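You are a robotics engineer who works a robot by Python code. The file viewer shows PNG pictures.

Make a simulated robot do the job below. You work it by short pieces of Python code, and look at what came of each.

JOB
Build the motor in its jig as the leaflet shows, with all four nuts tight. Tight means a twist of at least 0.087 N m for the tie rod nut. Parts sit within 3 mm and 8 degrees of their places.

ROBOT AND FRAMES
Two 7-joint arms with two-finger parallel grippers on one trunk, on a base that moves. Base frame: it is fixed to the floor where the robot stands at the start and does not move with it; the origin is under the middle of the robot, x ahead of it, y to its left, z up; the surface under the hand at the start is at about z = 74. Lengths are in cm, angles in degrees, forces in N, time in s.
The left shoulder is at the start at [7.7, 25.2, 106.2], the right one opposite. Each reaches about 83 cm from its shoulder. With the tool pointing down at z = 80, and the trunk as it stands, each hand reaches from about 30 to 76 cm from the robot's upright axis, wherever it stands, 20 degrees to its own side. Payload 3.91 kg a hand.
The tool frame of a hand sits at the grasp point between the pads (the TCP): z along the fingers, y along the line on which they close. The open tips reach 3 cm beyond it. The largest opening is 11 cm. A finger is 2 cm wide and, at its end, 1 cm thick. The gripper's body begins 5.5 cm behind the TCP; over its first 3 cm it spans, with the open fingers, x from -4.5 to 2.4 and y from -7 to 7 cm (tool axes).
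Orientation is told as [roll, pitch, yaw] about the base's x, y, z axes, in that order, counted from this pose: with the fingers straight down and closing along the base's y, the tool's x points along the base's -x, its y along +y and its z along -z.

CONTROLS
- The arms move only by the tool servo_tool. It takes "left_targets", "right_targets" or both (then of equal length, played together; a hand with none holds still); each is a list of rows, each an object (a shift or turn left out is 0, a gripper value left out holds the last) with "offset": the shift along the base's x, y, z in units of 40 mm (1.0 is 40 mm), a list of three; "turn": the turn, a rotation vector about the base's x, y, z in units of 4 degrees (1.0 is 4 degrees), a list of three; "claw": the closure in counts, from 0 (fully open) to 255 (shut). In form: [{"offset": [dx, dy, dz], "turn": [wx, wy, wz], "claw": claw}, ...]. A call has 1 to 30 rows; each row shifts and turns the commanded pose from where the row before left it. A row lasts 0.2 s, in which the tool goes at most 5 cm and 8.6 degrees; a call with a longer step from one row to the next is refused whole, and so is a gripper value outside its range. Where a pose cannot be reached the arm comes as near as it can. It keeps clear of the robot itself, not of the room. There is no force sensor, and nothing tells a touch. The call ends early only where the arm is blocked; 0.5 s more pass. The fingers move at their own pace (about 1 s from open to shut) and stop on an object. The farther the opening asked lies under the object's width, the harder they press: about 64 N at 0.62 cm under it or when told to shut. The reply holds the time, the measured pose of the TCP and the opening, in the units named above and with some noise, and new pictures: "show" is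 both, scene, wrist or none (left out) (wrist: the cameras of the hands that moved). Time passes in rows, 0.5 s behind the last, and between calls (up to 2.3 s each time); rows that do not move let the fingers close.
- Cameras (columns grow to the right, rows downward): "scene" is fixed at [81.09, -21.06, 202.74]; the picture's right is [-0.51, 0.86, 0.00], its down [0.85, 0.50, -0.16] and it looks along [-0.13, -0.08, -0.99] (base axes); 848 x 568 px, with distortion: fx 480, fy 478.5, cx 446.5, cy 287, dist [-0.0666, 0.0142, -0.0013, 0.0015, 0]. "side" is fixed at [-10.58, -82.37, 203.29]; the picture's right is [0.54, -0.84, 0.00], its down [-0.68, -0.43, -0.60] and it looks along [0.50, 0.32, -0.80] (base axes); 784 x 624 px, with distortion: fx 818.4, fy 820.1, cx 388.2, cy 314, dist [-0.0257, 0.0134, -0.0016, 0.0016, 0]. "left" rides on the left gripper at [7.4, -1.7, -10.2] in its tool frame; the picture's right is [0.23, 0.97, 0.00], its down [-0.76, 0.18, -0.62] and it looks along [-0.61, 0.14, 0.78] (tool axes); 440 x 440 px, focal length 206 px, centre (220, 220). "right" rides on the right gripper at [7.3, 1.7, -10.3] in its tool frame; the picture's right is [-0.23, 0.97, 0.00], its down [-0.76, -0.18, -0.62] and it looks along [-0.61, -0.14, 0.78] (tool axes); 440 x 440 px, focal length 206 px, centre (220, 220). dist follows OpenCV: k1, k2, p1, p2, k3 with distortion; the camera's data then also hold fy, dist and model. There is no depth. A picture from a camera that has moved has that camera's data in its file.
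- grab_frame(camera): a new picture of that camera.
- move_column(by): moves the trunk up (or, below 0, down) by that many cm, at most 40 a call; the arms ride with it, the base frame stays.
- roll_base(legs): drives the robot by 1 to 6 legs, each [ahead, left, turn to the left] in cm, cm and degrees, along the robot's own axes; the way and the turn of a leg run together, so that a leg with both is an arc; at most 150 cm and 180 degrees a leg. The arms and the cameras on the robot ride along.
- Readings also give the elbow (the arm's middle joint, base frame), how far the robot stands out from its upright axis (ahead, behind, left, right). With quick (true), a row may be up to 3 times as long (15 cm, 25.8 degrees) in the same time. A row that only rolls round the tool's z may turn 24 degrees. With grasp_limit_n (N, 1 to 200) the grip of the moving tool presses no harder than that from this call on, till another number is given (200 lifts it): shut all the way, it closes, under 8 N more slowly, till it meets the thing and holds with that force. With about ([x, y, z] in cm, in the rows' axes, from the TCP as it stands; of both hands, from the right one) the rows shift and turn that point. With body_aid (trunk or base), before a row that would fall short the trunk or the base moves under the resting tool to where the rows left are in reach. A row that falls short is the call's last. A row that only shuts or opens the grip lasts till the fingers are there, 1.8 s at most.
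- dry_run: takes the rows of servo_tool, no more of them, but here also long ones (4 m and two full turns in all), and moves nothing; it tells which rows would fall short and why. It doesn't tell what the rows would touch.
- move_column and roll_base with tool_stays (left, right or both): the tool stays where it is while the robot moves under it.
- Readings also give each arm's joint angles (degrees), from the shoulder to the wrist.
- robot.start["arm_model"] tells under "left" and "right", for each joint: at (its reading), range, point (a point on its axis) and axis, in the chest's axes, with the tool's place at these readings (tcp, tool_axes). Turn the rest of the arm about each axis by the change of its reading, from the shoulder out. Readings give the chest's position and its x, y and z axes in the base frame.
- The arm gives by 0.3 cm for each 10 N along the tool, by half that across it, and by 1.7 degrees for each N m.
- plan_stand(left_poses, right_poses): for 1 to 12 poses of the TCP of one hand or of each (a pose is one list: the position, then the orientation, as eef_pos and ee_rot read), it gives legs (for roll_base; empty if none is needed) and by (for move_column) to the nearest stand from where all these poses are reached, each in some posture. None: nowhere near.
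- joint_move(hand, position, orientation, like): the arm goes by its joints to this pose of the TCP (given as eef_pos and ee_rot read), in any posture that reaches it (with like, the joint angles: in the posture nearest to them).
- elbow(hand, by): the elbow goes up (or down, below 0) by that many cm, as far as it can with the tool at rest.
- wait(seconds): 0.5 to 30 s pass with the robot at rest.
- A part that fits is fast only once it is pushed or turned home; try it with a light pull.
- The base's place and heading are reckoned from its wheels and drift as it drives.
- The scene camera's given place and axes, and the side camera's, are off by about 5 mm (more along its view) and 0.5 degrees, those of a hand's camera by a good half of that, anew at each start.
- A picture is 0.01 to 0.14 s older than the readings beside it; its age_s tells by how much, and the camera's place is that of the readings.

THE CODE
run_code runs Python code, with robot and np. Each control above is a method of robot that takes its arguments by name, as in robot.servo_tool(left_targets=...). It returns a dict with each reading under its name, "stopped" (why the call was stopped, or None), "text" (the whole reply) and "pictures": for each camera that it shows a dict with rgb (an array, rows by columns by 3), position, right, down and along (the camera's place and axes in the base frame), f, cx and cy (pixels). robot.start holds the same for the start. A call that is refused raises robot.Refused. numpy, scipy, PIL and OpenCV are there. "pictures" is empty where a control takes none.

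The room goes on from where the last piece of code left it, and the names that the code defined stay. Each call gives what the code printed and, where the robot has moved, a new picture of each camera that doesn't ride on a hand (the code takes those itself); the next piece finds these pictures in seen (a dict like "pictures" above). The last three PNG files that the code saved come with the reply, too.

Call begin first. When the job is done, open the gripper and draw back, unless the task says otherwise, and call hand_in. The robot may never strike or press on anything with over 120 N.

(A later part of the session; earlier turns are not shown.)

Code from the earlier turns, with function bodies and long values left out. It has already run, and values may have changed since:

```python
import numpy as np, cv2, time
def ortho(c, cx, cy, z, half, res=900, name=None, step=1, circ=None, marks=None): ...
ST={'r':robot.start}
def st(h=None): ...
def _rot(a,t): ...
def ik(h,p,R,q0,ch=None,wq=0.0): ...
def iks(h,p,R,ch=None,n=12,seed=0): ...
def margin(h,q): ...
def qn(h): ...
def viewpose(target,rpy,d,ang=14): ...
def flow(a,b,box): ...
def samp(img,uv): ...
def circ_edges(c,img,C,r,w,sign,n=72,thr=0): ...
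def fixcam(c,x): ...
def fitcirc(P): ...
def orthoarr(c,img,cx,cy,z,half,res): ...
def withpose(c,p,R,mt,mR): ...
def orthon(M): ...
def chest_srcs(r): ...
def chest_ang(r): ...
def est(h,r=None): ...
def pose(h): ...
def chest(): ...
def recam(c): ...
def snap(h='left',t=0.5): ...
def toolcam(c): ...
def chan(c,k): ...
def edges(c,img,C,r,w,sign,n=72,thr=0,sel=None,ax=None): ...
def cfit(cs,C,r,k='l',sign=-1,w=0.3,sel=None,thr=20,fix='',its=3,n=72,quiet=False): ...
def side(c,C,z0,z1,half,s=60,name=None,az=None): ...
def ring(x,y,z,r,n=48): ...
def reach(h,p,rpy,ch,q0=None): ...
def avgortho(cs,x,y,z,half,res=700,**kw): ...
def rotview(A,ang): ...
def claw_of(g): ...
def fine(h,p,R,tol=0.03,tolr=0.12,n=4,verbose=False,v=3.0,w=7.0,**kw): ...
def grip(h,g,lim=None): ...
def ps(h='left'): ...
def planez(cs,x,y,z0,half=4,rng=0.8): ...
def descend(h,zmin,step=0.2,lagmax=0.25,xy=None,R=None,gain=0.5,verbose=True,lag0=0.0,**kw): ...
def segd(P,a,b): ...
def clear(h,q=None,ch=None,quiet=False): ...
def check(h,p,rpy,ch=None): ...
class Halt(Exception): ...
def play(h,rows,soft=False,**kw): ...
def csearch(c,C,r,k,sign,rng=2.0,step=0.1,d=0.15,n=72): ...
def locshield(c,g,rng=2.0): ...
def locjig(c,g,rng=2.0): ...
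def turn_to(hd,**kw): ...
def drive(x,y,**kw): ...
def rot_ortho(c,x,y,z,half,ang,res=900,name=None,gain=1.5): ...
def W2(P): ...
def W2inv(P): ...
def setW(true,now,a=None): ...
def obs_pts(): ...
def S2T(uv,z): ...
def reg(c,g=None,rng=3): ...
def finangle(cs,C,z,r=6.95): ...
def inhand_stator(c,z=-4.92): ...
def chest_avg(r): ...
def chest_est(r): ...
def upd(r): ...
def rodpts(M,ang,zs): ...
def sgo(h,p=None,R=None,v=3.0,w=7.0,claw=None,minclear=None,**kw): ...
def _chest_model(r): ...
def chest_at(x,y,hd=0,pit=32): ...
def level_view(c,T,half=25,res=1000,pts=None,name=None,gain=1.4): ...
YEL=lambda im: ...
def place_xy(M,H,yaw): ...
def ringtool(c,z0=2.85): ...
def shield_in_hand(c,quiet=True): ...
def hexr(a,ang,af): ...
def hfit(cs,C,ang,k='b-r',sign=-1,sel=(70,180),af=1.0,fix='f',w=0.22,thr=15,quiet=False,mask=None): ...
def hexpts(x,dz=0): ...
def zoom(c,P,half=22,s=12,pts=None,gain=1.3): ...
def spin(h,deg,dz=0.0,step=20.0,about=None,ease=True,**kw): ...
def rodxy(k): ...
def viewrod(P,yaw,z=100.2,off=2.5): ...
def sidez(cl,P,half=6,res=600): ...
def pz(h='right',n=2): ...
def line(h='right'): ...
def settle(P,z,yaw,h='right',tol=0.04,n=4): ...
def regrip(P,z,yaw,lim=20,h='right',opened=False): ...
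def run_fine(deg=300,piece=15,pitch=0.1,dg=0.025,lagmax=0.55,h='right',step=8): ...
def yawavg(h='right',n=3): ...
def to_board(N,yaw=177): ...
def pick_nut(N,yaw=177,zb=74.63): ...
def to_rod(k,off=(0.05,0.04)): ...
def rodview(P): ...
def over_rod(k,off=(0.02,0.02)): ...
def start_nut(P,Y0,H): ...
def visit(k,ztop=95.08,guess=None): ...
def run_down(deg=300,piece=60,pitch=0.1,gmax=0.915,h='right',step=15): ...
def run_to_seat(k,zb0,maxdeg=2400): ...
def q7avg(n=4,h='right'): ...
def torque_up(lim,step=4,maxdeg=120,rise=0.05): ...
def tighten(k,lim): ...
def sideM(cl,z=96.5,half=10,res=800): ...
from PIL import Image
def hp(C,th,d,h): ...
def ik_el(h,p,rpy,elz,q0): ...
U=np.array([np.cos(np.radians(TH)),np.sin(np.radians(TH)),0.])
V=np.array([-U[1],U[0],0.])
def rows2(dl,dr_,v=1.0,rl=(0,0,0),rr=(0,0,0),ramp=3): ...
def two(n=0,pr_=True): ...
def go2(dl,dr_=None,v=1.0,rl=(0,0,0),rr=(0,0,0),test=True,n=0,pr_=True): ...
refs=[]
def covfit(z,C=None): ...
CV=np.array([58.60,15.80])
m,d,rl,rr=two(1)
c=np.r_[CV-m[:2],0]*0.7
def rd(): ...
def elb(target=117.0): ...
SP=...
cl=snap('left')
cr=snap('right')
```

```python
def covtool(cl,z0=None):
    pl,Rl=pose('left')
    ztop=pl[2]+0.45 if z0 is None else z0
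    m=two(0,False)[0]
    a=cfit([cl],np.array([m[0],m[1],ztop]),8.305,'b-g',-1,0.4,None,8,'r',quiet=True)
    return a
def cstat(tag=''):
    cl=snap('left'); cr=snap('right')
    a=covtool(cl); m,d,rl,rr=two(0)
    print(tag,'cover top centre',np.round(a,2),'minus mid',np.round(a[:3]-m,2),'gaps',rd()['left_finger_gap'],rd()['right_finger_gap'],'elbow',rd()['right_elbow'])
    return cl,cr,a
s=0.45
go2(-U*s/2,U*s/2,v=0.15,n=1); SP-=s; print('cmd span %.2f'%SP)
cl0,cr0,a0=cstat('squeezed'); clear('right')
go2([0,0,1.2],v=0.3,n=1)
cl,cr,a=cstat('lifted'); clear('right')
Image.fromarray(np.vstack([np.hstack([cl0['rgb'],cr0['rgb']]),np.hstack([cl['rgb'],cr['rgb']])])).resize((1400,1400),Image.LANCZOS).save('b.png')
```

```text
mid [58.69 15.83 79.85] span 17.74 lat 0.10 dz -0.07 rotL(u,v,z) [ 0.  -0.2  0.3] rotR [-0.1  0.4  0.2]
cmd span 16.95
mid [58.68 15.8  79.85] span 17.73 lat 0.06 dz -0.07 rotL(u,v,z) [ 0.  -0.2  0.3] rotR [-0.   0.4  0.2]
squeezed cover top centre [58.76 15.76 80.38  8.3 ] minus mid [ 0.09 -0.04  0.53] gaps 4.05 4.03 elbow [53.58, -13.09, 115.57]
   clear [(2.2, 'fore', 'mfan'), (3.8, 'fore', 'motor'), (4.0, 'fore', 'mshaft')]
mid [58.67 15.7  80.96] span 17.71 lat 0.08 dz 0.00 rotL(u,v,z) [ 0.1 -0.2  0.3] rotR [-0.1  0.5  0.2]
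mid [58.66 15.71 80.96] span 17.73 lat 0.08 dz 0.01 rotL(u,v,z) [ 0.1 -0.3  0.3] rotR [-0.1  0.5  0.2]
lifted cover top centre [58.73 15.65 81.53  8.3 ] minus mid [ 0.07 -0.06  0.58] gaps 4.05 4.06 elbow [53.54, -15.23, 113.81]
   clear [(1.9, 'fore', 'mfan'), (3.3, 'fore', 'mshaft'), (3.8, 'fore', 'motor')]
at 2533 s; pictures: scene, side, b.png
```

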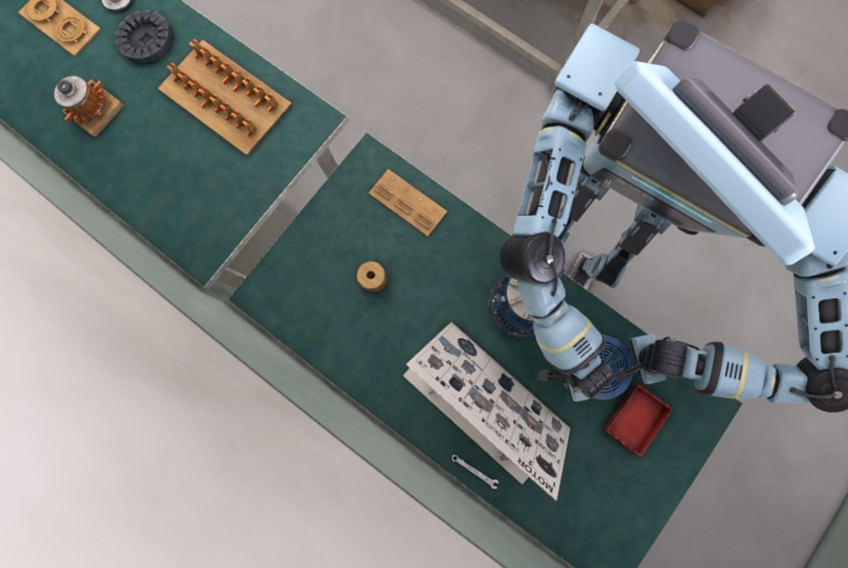

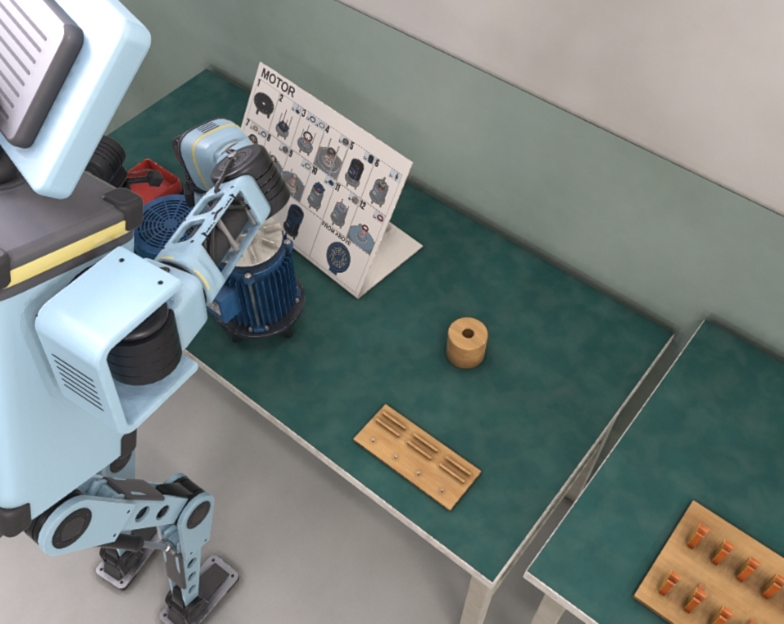

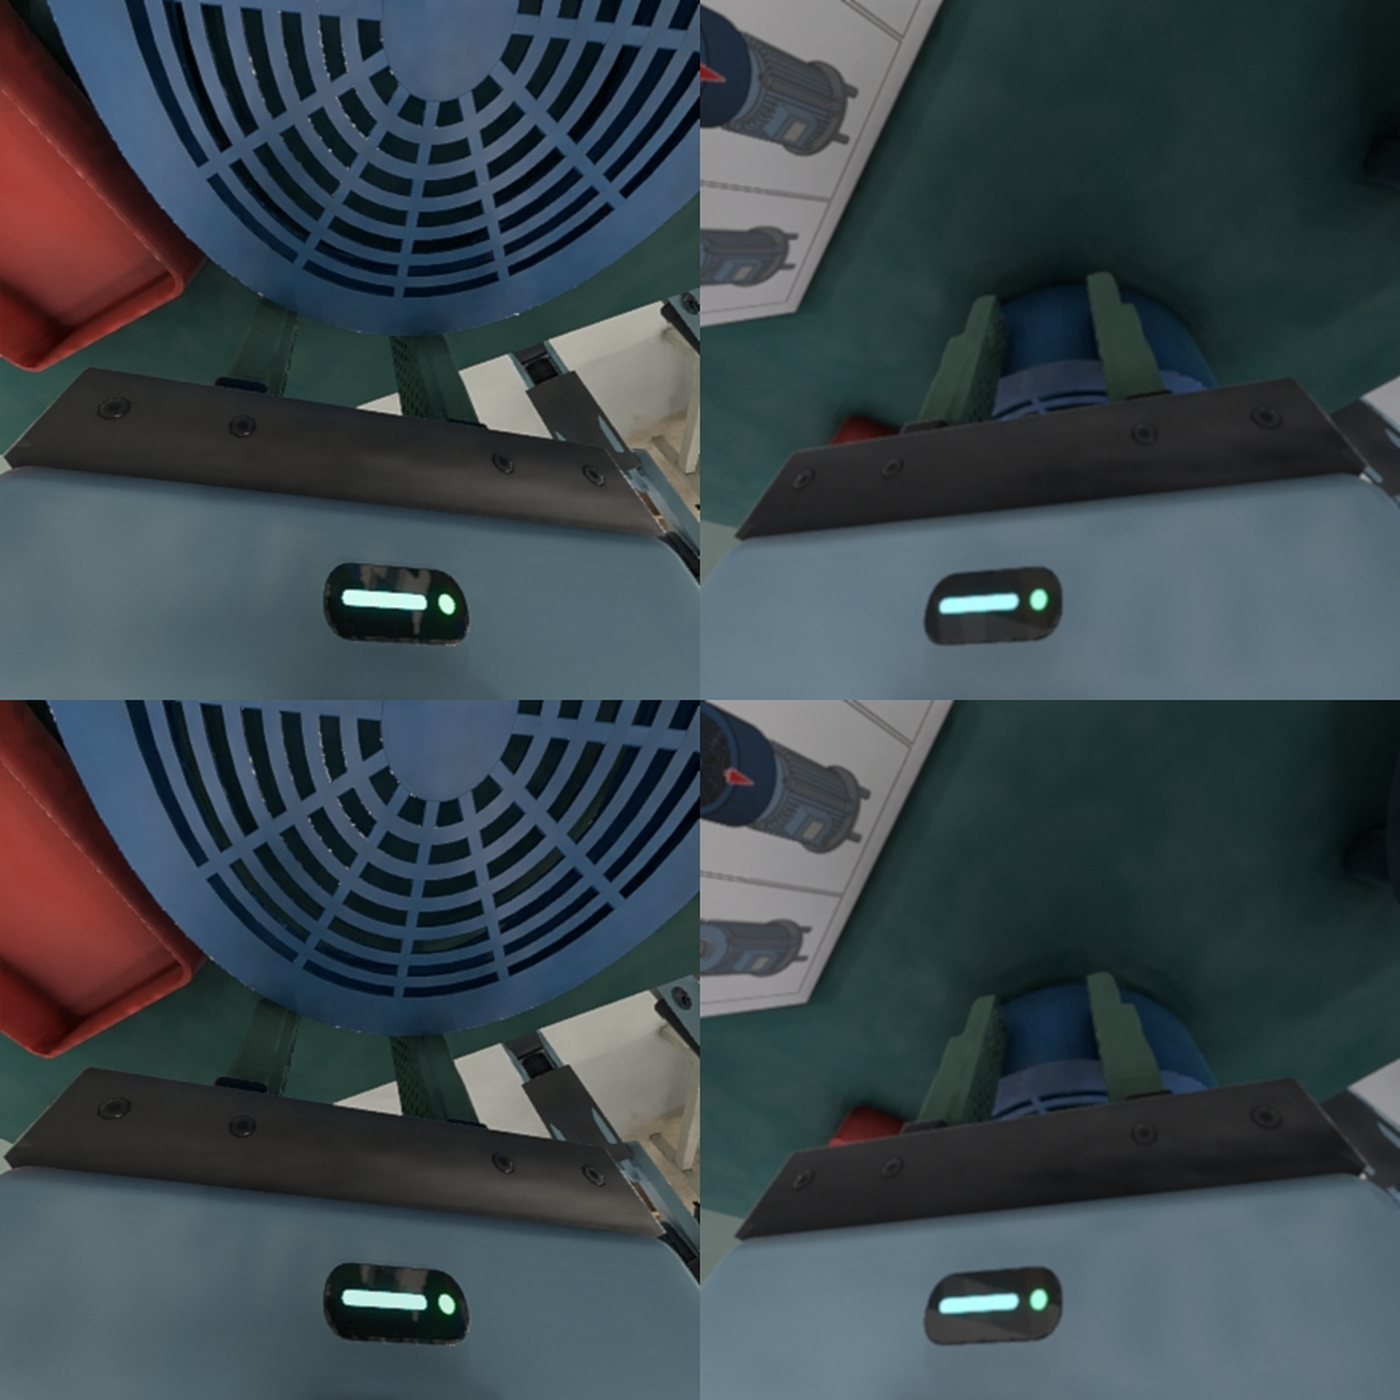

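```python
go2([0,0,5],v=0.7); cl,cr,a=cstat('86'); clear('right')
m=two(0,False)[0]
assert abs((a[2]-m[2])-0.55)<0.2
go2([0,0,10],v=0.9); cl,cr,a=cstat('96')
m=two(0,False)[0]
assert abs((a[2]-m[2])-0.55)<0.2
go2([0,0,11.5],v=0.9); cl,cr,a=cstat('107')
Image.fromarray(np.hstack([cl['rgb'],cr['rgb']])).resize((1760,880),Image.LANCZOS).save('b.png')
```

```text
mid [58.67 15.73 85.9 ] span 17.67 lat 0.05 dz -0.01 rotL(u,v,z) [ 0.1 -0.2  0.2] rotR [-0.   0.5  0.2]
mid [58.65 15.73 85.9 ] span 17.68 lat 0.08 dz -0.01 rotL(u,v,z) [ 0.2 -0.2  0.1] rotR [-0.   0.5  0.2]
86 cover top centre [58.72 15.64 86.45  8.3 ] minus mid [ 0.07 -0.09  0.55] gaps 4.05 4.06 elbow [54.32, -16.23, 117.03]
   clear [(5.6, 'body', 'motor'), (5.6, 'fore', 'mfan'), (6.8, 'fore', 'mshaft')]
mid [58.64 15.79 95.84] span 17.78 lat 0.17 dz -0.04 rotL(u,v,z) [ 0.2 -0.3  0.3] rotR [-0.1  0.5  0.1]
mid [58.64 15.79 95.84] span 17.78 lat 0.17 dz -0.04 rotL(u,v,z) [ 0.2 -0.3  0.3] rotR [-0.1  0.5  0.2]
96 cover top centre [58.68 15.71 96.38  8.3 ] minus mid [ 0.04 -0.08  0.55] gaps 4.05 4.06 elbow [54.88, -18.03, 123.02]
mid [ 58.79  15.63 107.39] span 17.73 lat 0.03 dz -0.09 rotL(u,v,z) [-0.  -0.2  0.1] rotR [-0.1  0.5  0. ]
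mid [ 58.79  15.63 107.38] span 17.73 lat 0.03 dz -0.09 rotL(u,v,z) [-0.  -0.2  0.1] rotR [-0.1  0.4  0. ]
107 cover top centre [ 58.86  15.56 107.9    8.3 ] minus mid [ 0.07 -0.07  0.52] gaps 4.05 4.06 elbow [53.47, -18.55, 129.17]
at 2545 s; pictures: scene, side, b.png
```

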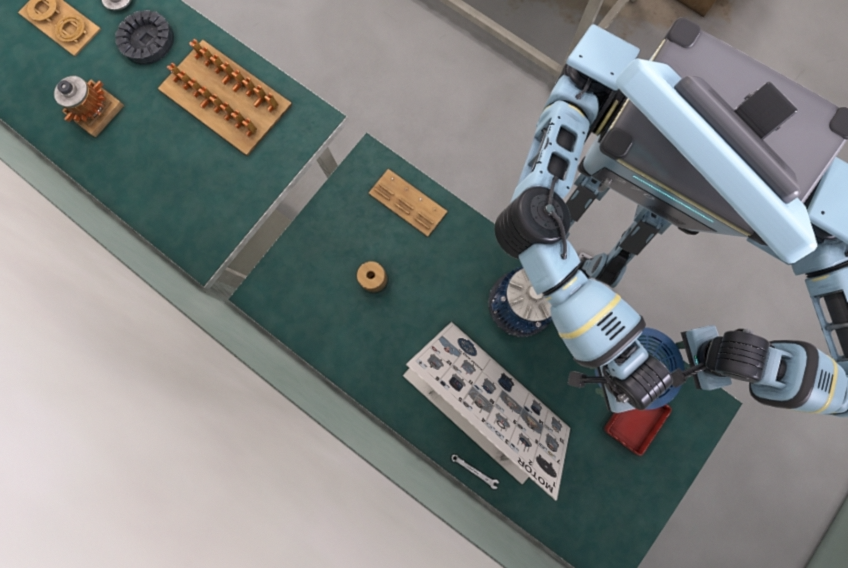

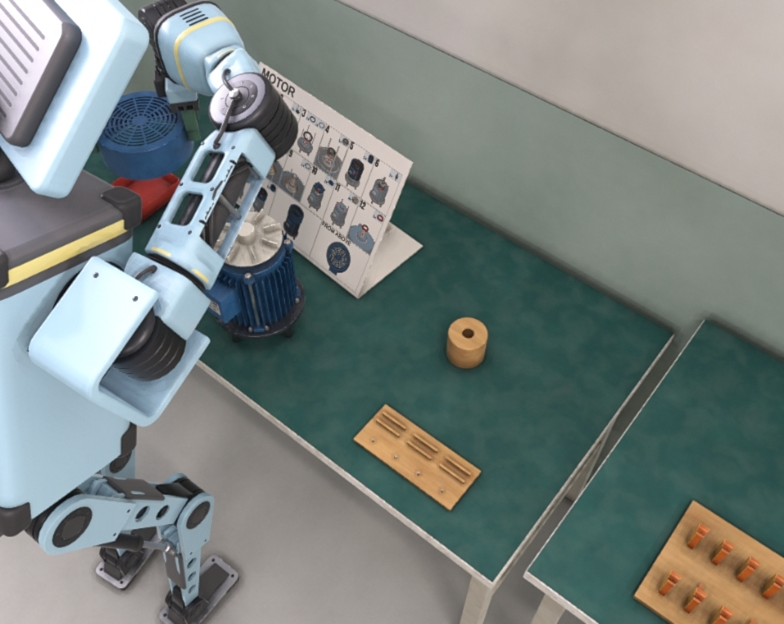

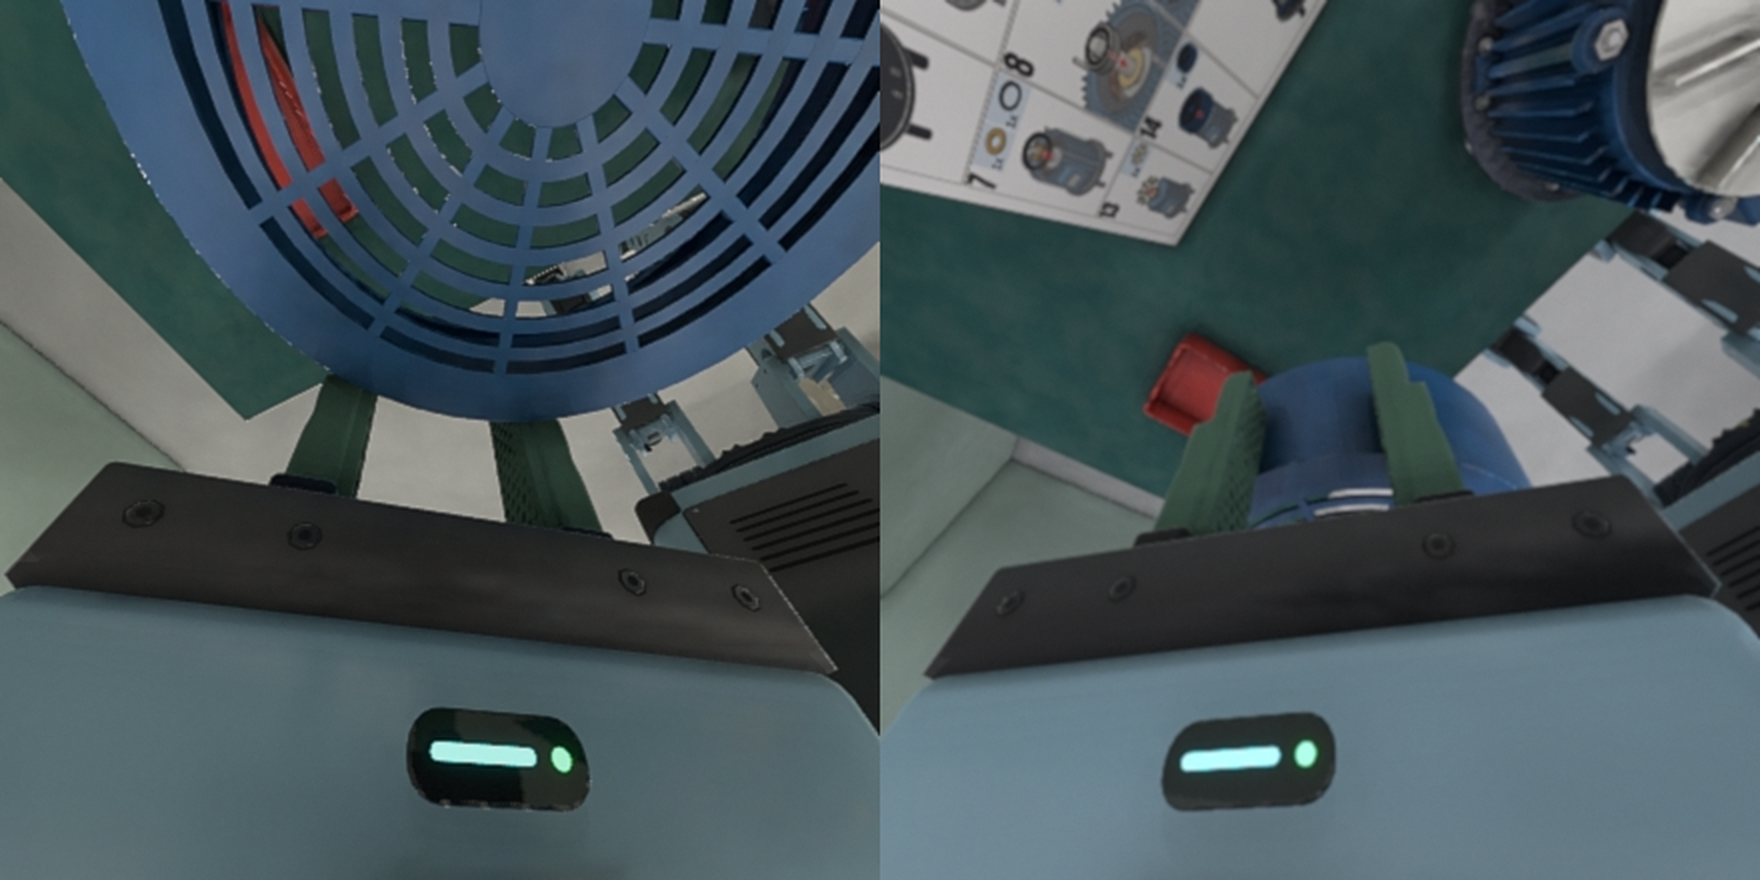

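```python
MF=np.array([55.38,-10.035])
Dv=np.r_[MF-a[:2],0]
go2(Dv/2,v=0.9); cl,cr,a=cstat('half')
m=two(0,False)[0]
assert abs((a[2]-m[2])-0.55)<0.2
go2(np.r_[MF-a[:2],0],v=0.9,n=1); cl,cr,a=cstat('over')
Image.fromarray(np.hstack([cl['rgb'],cr['rgb']])).resize((1760,880),Image.LANCZOS).save('b.png')
```

```text
mid [ 56.94   3.02 107.36] span 17.72 lat 0.16 dz 0.03 rotL(u,v,z) [ 0.1 -0.3  0.2] rotR [-0.2  0.4  0.1]
mid [ 56.94   3.02 107.36] span 17.72 lat 0.16 dz 0.03 rotL(u,v,z) [ 0.1 -0.3  0.2] rotR [-0.2  0.4  0.2]
half cover top centre [ 56.96   2.93 107.88   8.3 ] minus mid [ 0.02 -0.09  0.52] gaps 4.01 4.05 elbow [52.97, -31.61, 130.35]
mid [ 55.22  -9.91 107.37] span 17.75 lat 0.03 dz -0.04 rotL(u,v,z) [ 0.  -0.2  0.1] rotR [-0.2  0.5 -0. ]
mid [ 55.19  -9.91 107.37] span 17.72 lat 0.05 dz -0.07 rotL(u,v,z) [ 0.  -0.2  0. ] rotR [-0.2  0.5 -0. ]
over cover top centre [ 55.25 -10.   107.84   8.3 ] minus mid [ 0.06 -0.09  0.47] gaps 4.02 4.05 elbow [47.59, -43.31, 130.04]
at 2556 s; pictures: scene, side, b.png
```

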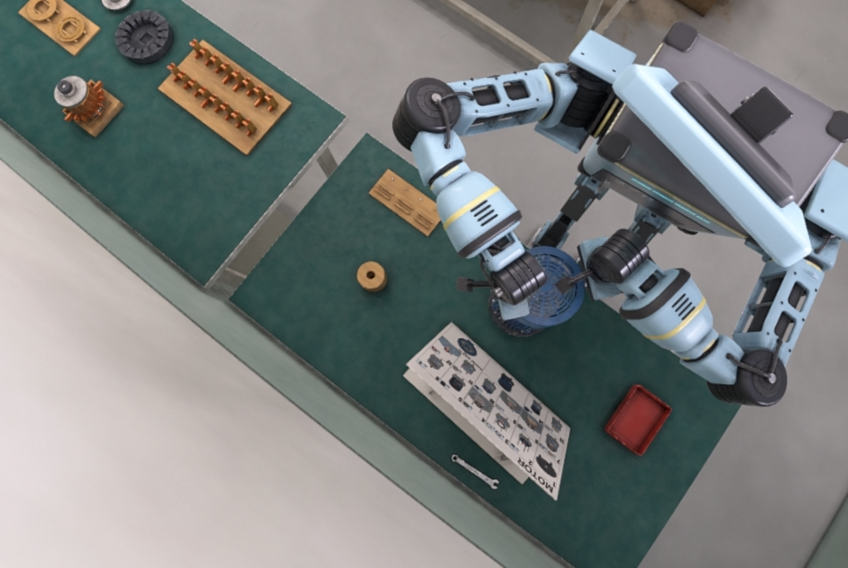

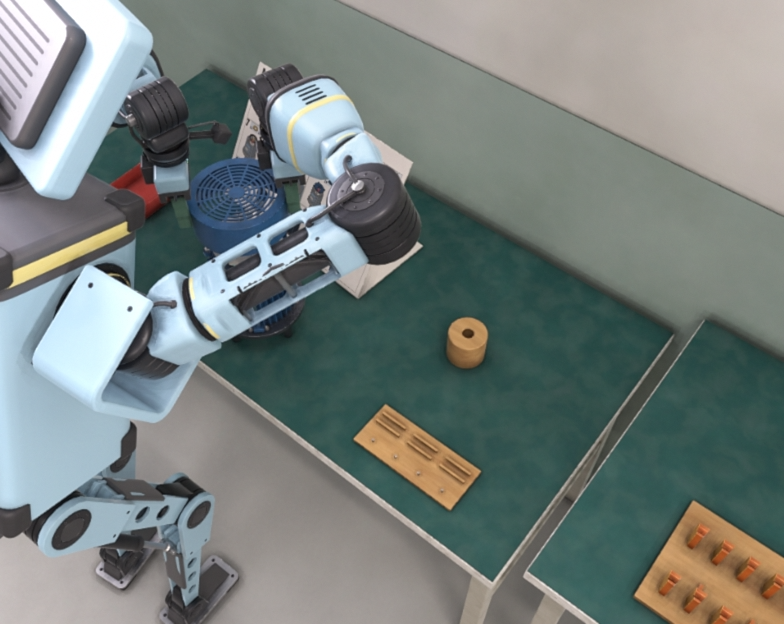

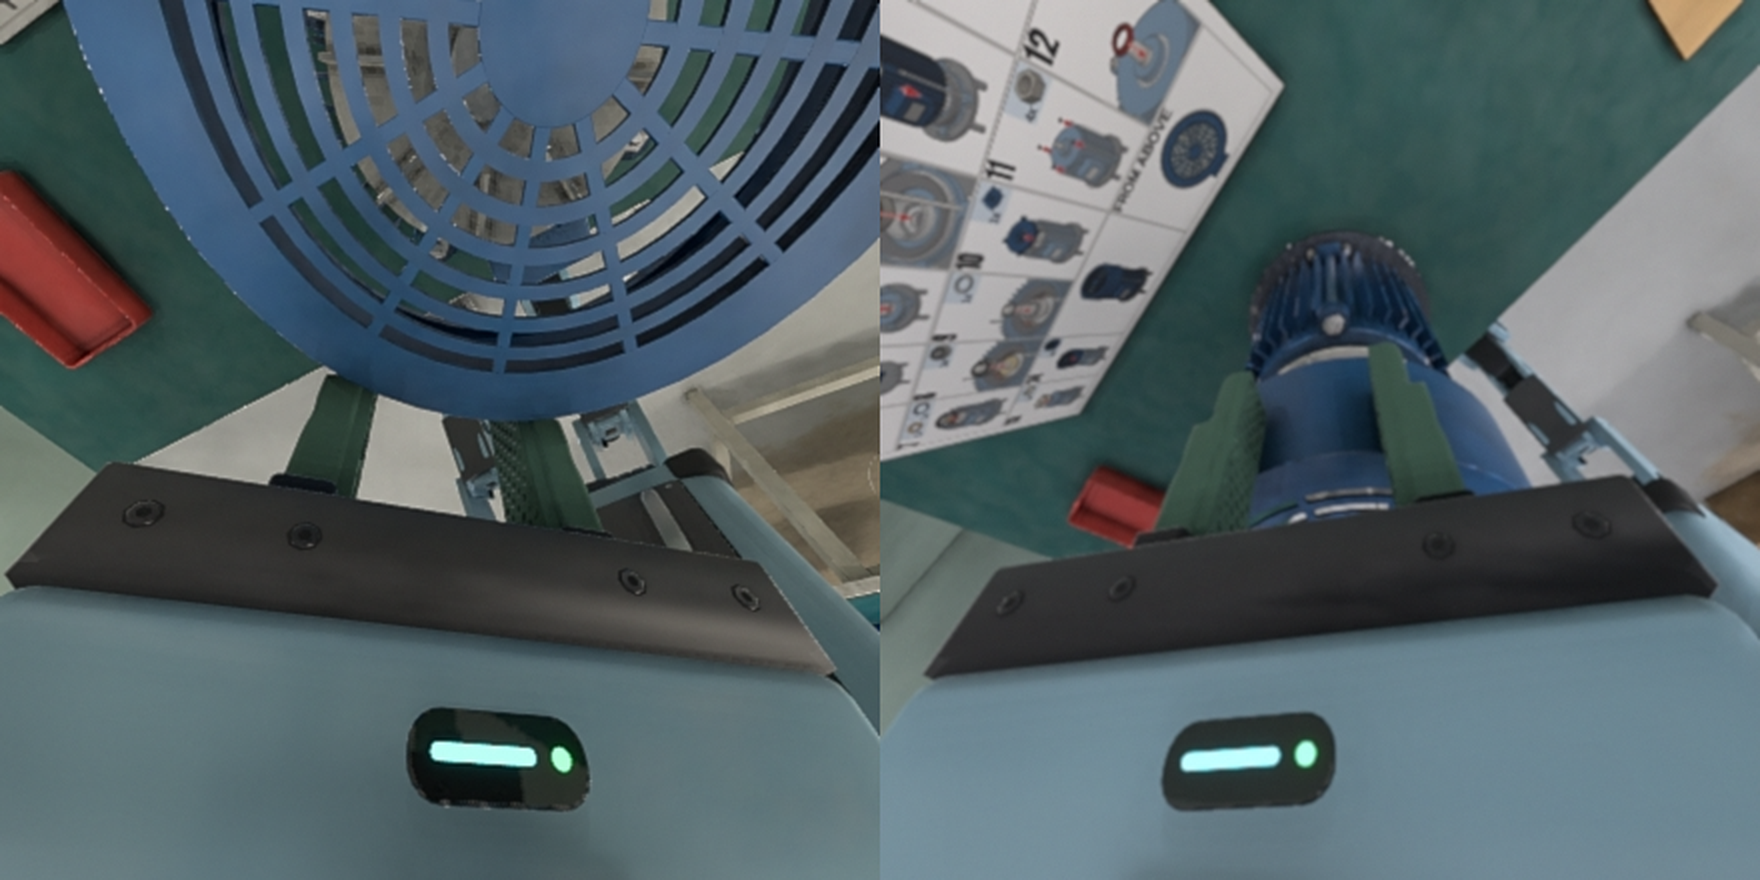

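```python
go2(np.r_[MF-a[:2],-3.4],v=0.6,n=1); cl,cr,a=cstat('104')
NUT=MF+7.0*np.array([np.cos(np.radians(311.05)),np.sin(np.radians(311.05))])
o1=ortho(refs[0][1],*NUT,95.1,3,res=600,circ=[(*NUT,0.6)]); o2=ortho(cr,*NUT,95.1,3,res=600,circ=[(*NUT,0.6)])
go2(np.r_[(MF-a[:2])*0.8,-2.3],v=0.5,n=1); cl,cr,a=cstat('101.7')
o3=ortho(cr,*NUT,95.1,3,res=600,circ=[(*NUT,0.6)])
Image.fromarray(np.hstack([np.array(o) for o in (o1,o2,o3)])).save('c.png')
Image.fromarray(np.hstack([cl['rgb'],cr['rgb']])).resize((1760,880),Image.LANCZOS).save('b.png')
```

```text
mid [ 55.32  -9.95 104.01] span 17.76 lat 0.04 dz 0.01 rotL(u,v,z) [ 0.  -0.3  0.2] rotR [-0.1  0.5 -0.1]
mid [ 55.31  -9.95 103.99] span 17.76 lat 0.05 dz -0.02 rotL(u,v,z) [ 0.1 -0.3  0.2] rotR [-0.1  0.5 -0.1]
104 cover top centre [ 55.36  -9.99 104.45   8.3 ] minus mid [ 0.05 -0.04  0.46] gaps 4.01 4.05 elbow [48.32, -42.95, 128.49]
mid [ 55.26 -10.   101.53] span 17.73 lat 0.02 dz 0.04 rotL(u,v,z) [ 0.1 -0.3  0.2] rotR [-0.   0.3 -0. ]
mid [ 55.26 -10.03 101.67] span 17.73 lat 0.01 dz 0.07 rotL(u,v,z) [-0.  -0.2  0.2] rotR [-0.   0.4 -0.1]
101.7 cover top centre [ 55.32 -10.06 102.15   8.3 ] minus mid [ 0.07 -0.04  0.48] gaps 4.01 4.09 elbow [48.58, -42.88, 127.45]
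at 2563 s; pictures: scene, side, c.png, b.png
```

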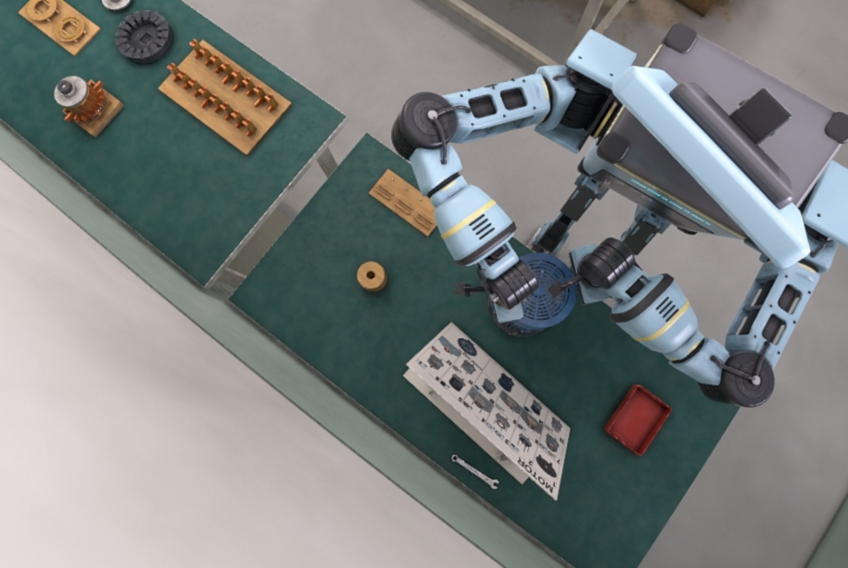

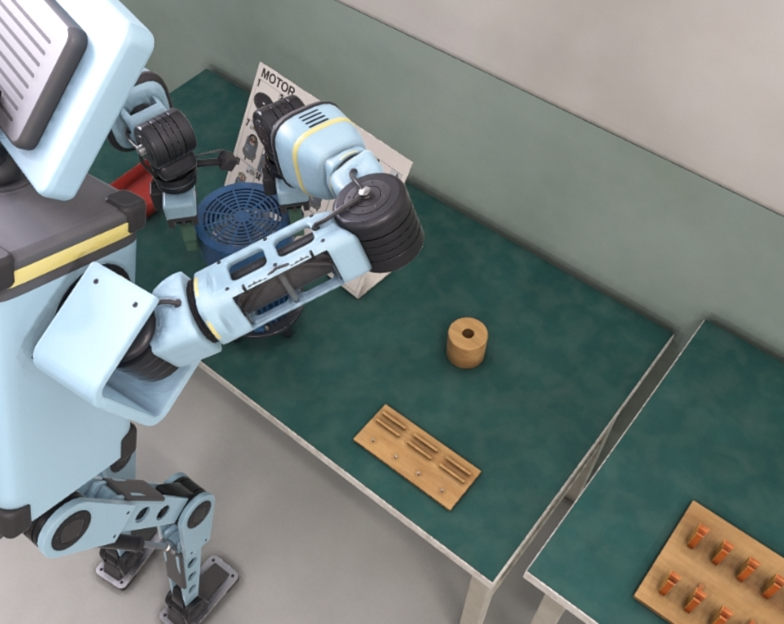

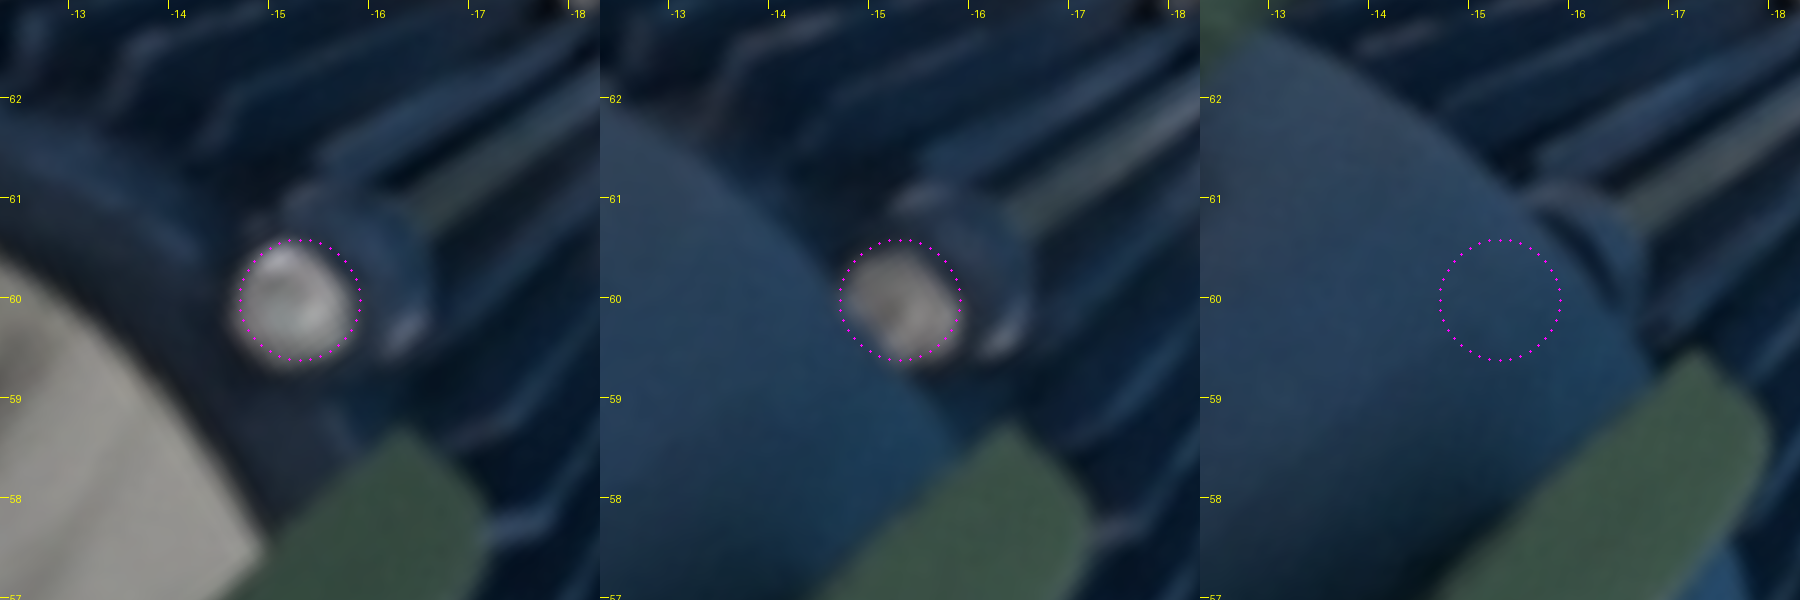

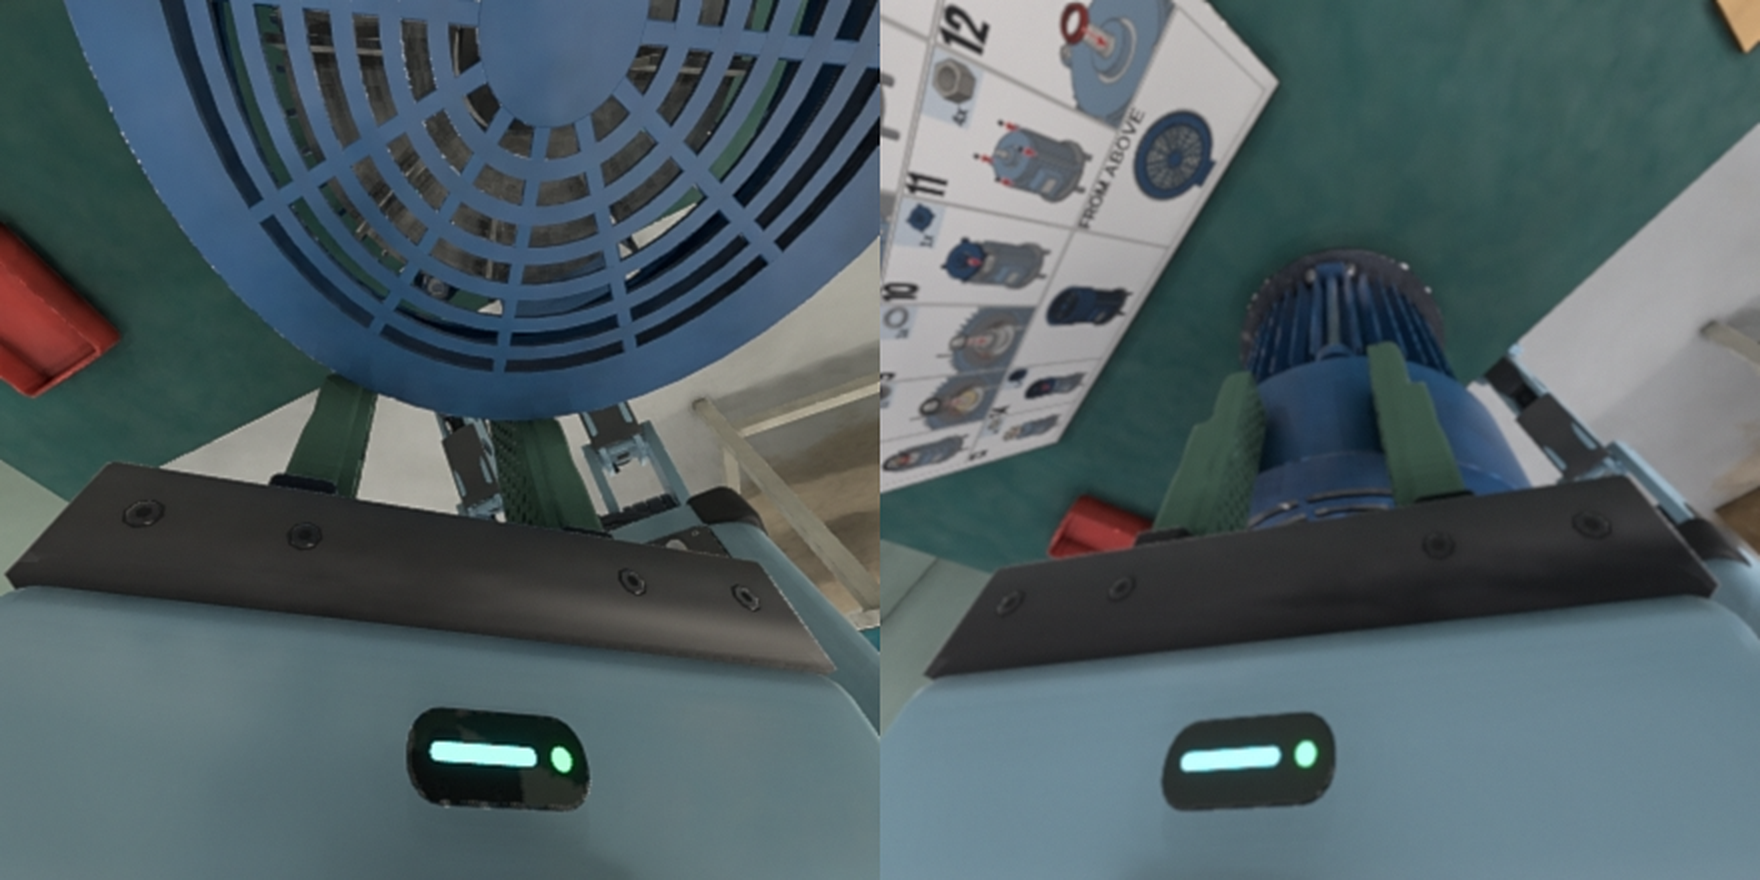

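```python
go2([0.03,0.05,-0.6],v=0.3,n=0); m,d,rl,rr=two(2)
zc=m[2]; LOGC=[]
for i in range(10):
    m,d,rl,rr=go2([0,0,-0.3],v=0.3,n=1,test=False,pr_=False); zc-=0.3
    cl=snap('left'); a=covtool(cl); m2,d2,rl,rr=two(0,False); m=(m+m2)/2; d=(d+d2)/2
    print('cmd %.2f mid'%zc,np.round(m,2),'lag %.2f'%(m[2]-zc),'dz %.2f span %.2f lat %.2f'%(d[2],d@U,d@V),'cover',np.round(a[:3],2),'rel %.2f'%(a[2]-m[2]),'rotL',np.round([rl@U,rl@V],1),'rotR',np.round([rr@U,rr@V],1))
    if m[2]-zc>0.2 or a[2]-m[2]>0.7: break
cr=snap('right')
Image.fromarray(np.hstack([cl['rgb'],cr['rgb']])).resize((1760,880),Image.LANCZOS).save('b.png')
```

```text
mid [ 55.26  -9.99 101.09] span 17.72 lat 0.08 dz -0.03 rotL(u,v,z) [ 0.1 -0.2  0.3] rotR [-0.   0.5  0. ]
mid [ 55.25  -9.99 101.09] span 17.73 lat 0.09 dz -0.03 rotL(u,v,z) [ 0.1 -0.2  0.3] rotR [-0.   0.5  0. ]
cmd 100.79 mid [ 55.25  -9.99 100.8 ] lag 0.01 dz 0.04 span 17.76 lat 0.03 cover [ 55.28 -10.02 101.22] rel 0.43 rotL [ 0.1 -0.4] rotR [-0.1  0.4]
cmd 100.49 mid [ 55.29  -9.98 100.53] lag 0.04 dz 0.02 span 17.71 lat 0.04 cover [ 55.38 -10.04 100.99] rel 0.46 rotL [-0.  -0.2] rotR [-0.1  0.5]
cmd 100.19 mid [ 55.32  -9.98 100.17] lag -0.02 dz -0.02 span 17.74 lat -0.03 cover [ 55.42 -10.01 100.64] rel 0.46 rotL [-0.  -0.2] rotR [-0.1  0.5]
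cmd 99.89 mid [55.31 -9.97 99.88] lag -0.01 dz -0.08 span 17.76 lat 0.02 cover [ 55.36 -10.05 100.34] rel 0.46 rotL [-0.  -0.2] rotR [-0.2  0.5]
cmd 99.59 mid [55.33 -9.94 99.56] lag -0.03 dz -0.06 span 17.75 lat -0.02 cover [ 55.41  -9.98 100.02] rel 0.45 rotL [-0.  -0.2] rotR [-0.1  0.4]
cmd 99.29 mid [55.34 -9.96 99.44] lag 0.15 dz -0.04 span 17.73 lat 0.03 cover [ 55.43 -10.    99.88] rel 0.44 rotL [-0.1 -0.2] rotR [-0.1  0.5]
cmd 98.99 mid [55.37 -9.97 99.4 ] lag 0.41 dz 0.01 span 17.74 lat -0.02 cover [ 55.45 -10.01  99.95] rel 0.55 rotL [-0.1 -0. ] rotR [-0.   0.4]
at 2577 s; pictures: scene, side, b.png
```

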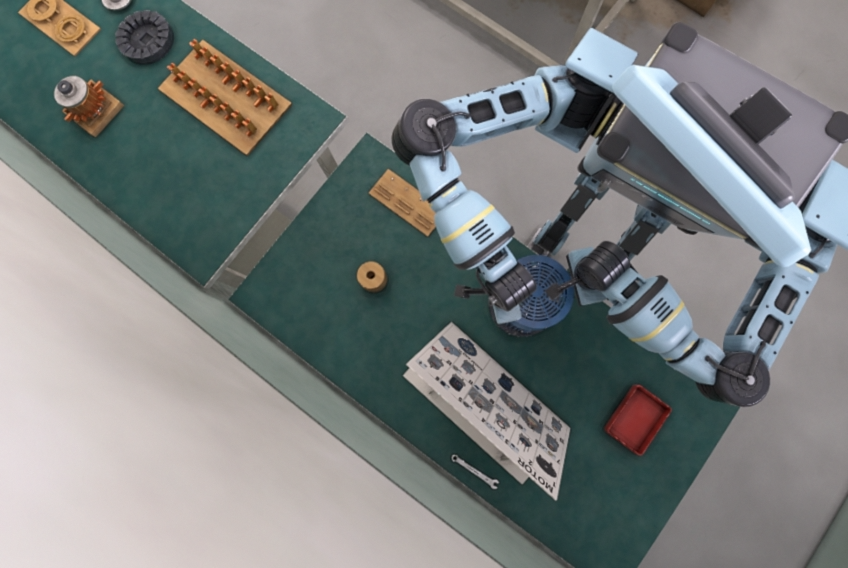

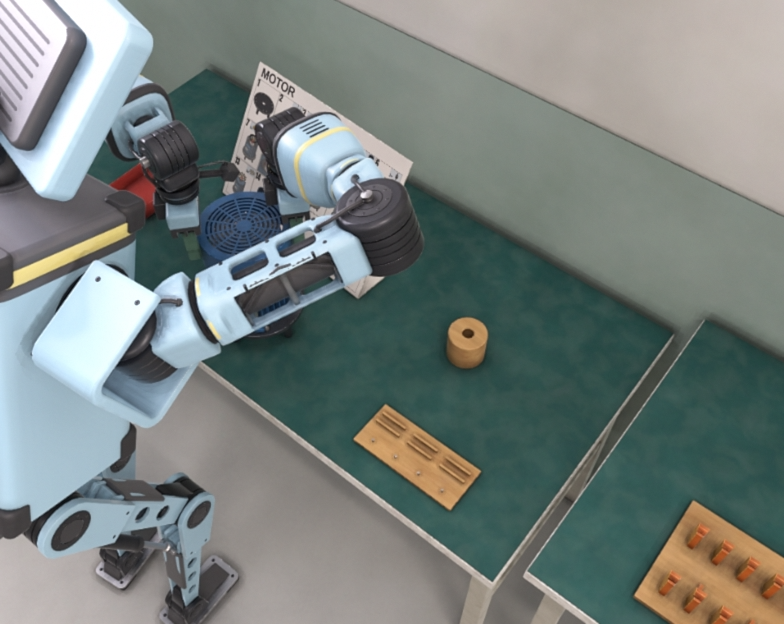

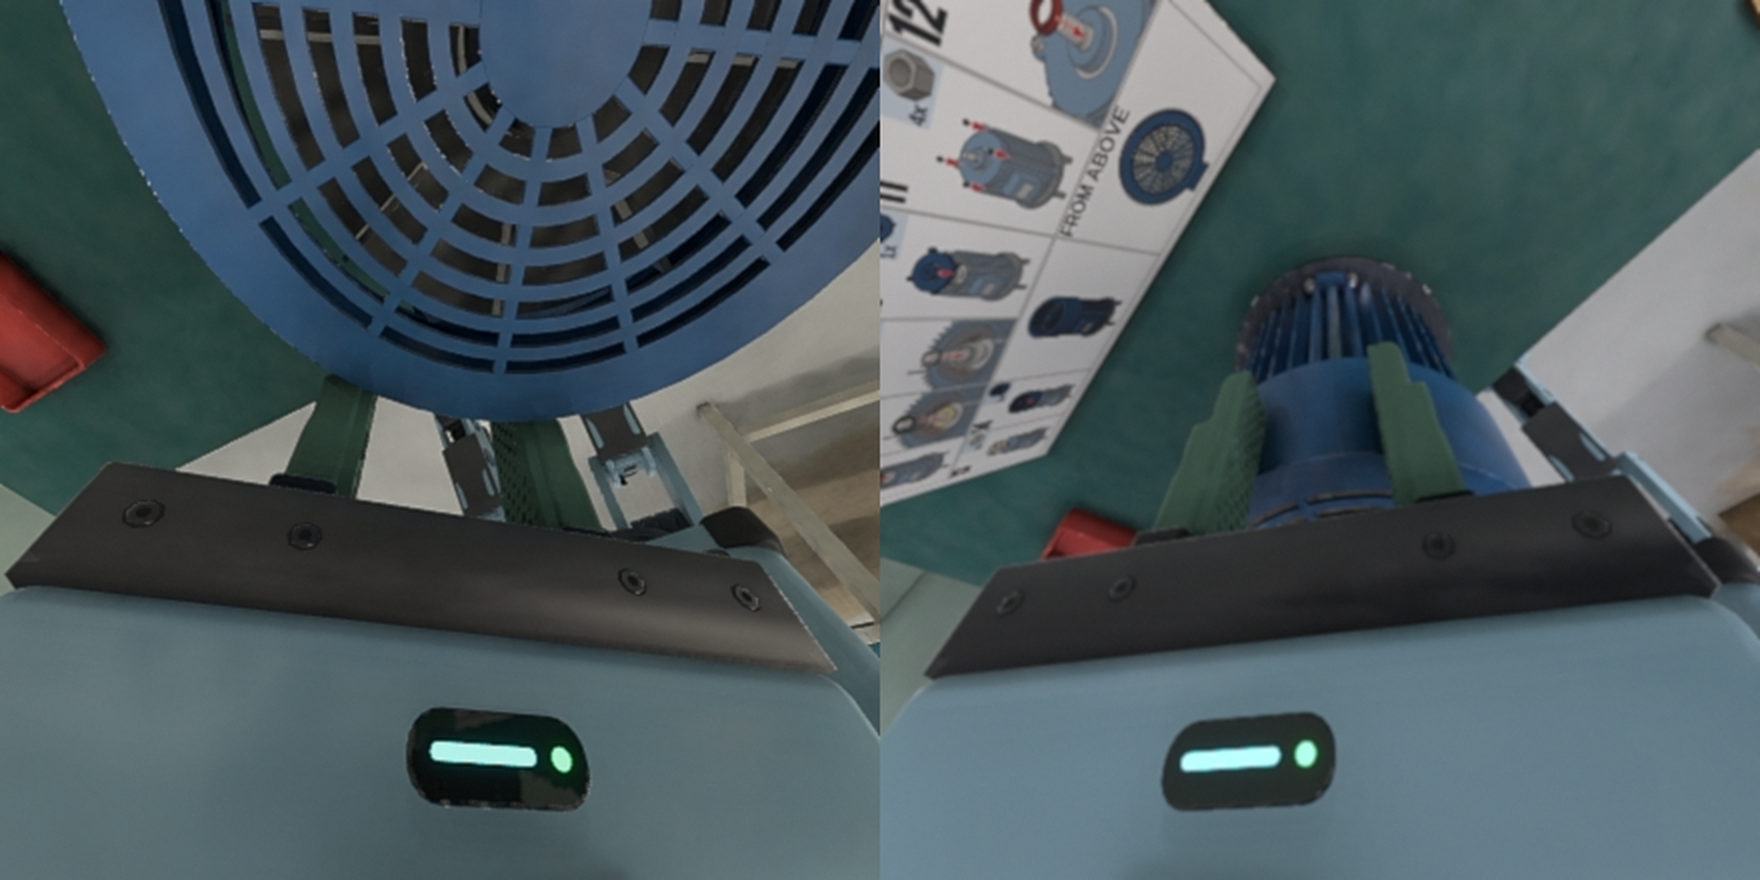

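```python
def zstep(dz,n=1):
    global zc
    m,d,rl,rr=go2([0,0,dz],v=0.15,n=n,test=False,pr_=False); zc+=dz
    cl=snap('left'); a=covtool(cl); m2,d2,rl,rr=two(0,False); m=(m+m2)/2; d=(d+d2)/2
    print('cmd %.2f mid'%zc,np.round(m,2),'lag %.2f'%(m[2]-zc),'dz %.2f span %.2f lat %.2f'%(d[2],d@U,d@V),'cover',np.round(a[:3],2),'rel %.2f'%(a[2]-m[2]),'rotL',np.round([rl@U,rl@V],1),'rotR',np.round([rr@U,rr@V],1))
    return m,a
for dz in (0.4,0.15,0.15,0.1): zstep(dz)
```

```text
cmd 99.39 mid [55.27 -9.96 99.33] lag -0.06 dz -0.00 span 17.73 lat 0.02 cover [ 55.34 -10.01  99.88] rel 0.55 rotL [-0.  -0.3] rotR [-0.   0.5]
cmd 99.54 mid [55.25 -9.95 99.33] lag -0.21 dz -0.04 span 17.73 lat 0.04 cover [ 55.3  -10.02  99.83] rel 0.50 rotL [-0.  -0.4] rotR [-0.   0.5]
cmd 99.69 mid [55.27 -9.95 99.43] lag -0.26 dz -0.02 span 17.74 lat 0.06 cover [ 55.28 -10.02  99.84] rel 0.41 rotL [ 0.1 -0.4] rotR [-0.1  0.5]
cmd 99.79 mid [55.25 -9.99 99.52] lag -0.27 dz -0.02 span 17.79 lat 0.05 cover [ 55.3  -10.01  99.85] rel 0.33 rotL [ 0.  -0.4] rotR [-0.   0.5]
at 2584 s; pictures: scene, side
```

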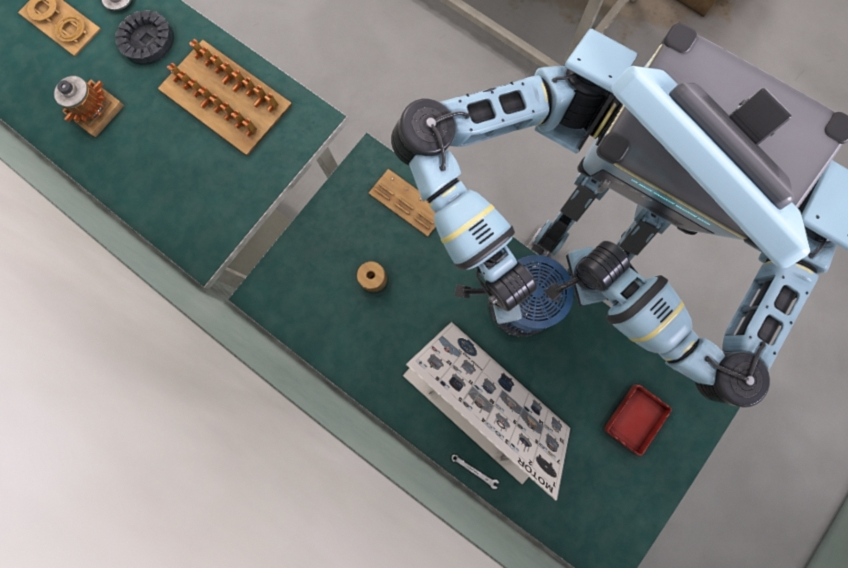

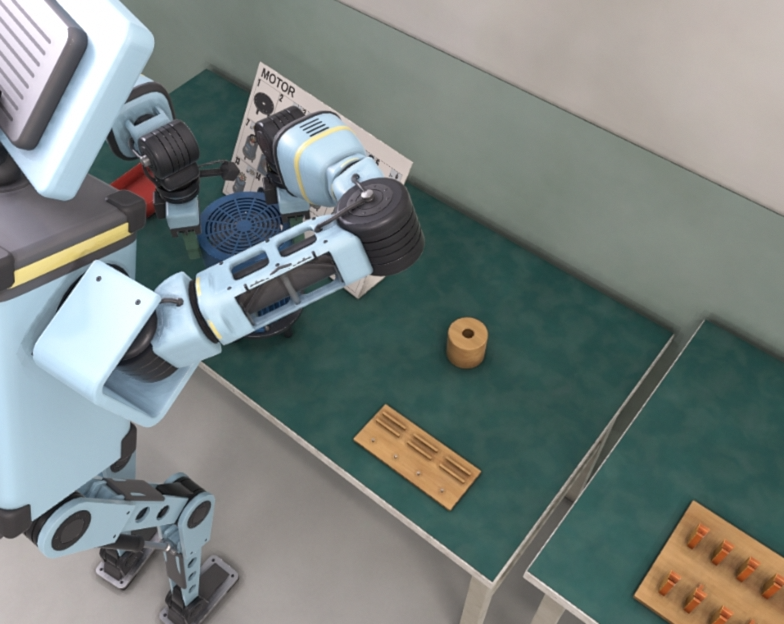

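```python
go2([0,0,-0.27],v=0.15,test=False)
go2(U*0.6,-U*0.6,v=0.2)
go2(U*1.4,-U*1.4,v=0.5)
go2([0,0,5],v=1.2)
go2(-U*1.5,U*1.5,v=0.8,n=1)
for i in range(2):
    cl=snap('left'); cr=snap('right')
    print(cfit([cl],np.array([*MF,99.85]),8.305,'b-g',-1,0.4,None,8,'r',quiet=False))
Image.fromarray(np.hstack([cl['rgb'],cr['rgb']])).resize((1760,880),Image.LANCZOS).save('b.png')
```

```text
mid [55.32 -9.96 99.57] span 17.71 lat 0.06 dz -0.01 rotL(u,v,z) [ 0.  -0.2  0.1] rotR [-0.1  0.5  0.2]
mid [55.35 -9.89 99.61] span 18.26 lat 0.10 dz -0.12 rotL(u,v,z) [0.  0.1 0.2] rotR [-0.1  0.1 -0.1]
mid [55.35 -9.88 99.61] span 20.99 lat 0.07 dz 0.02 rotL(u,v,z) [0.1 0.1 0.2] rotR [-0.   0.1 -0.1]
mid [ 55.35  -9.94 104.66] span 21.01 lat 0.24 dz -0.06 rotL(u,v,z) [0.1 0.2 0.2] rotR [-0.1  0.1  0. ]
mid [ 55.34  -9.94 104.56] span 18.08 lat 0.04 dz 0.07 rotL(u,v,z) [0.1 0.2 0.1] rotR [0.  0.1 0. ]
circle [55.382, -10.03, 99.827, 8.305] n 38 med 0.011 inl 0.97
[ 55.382 -10.03   99.827   8.305]
circle [55.369, -10.03, 99.819, 8.305] n 38 med 0.013 inl 1.00
[ 55.369 -10.03   99.819   8.305]
at 2593 s; pictures: scene, side, b.png
```

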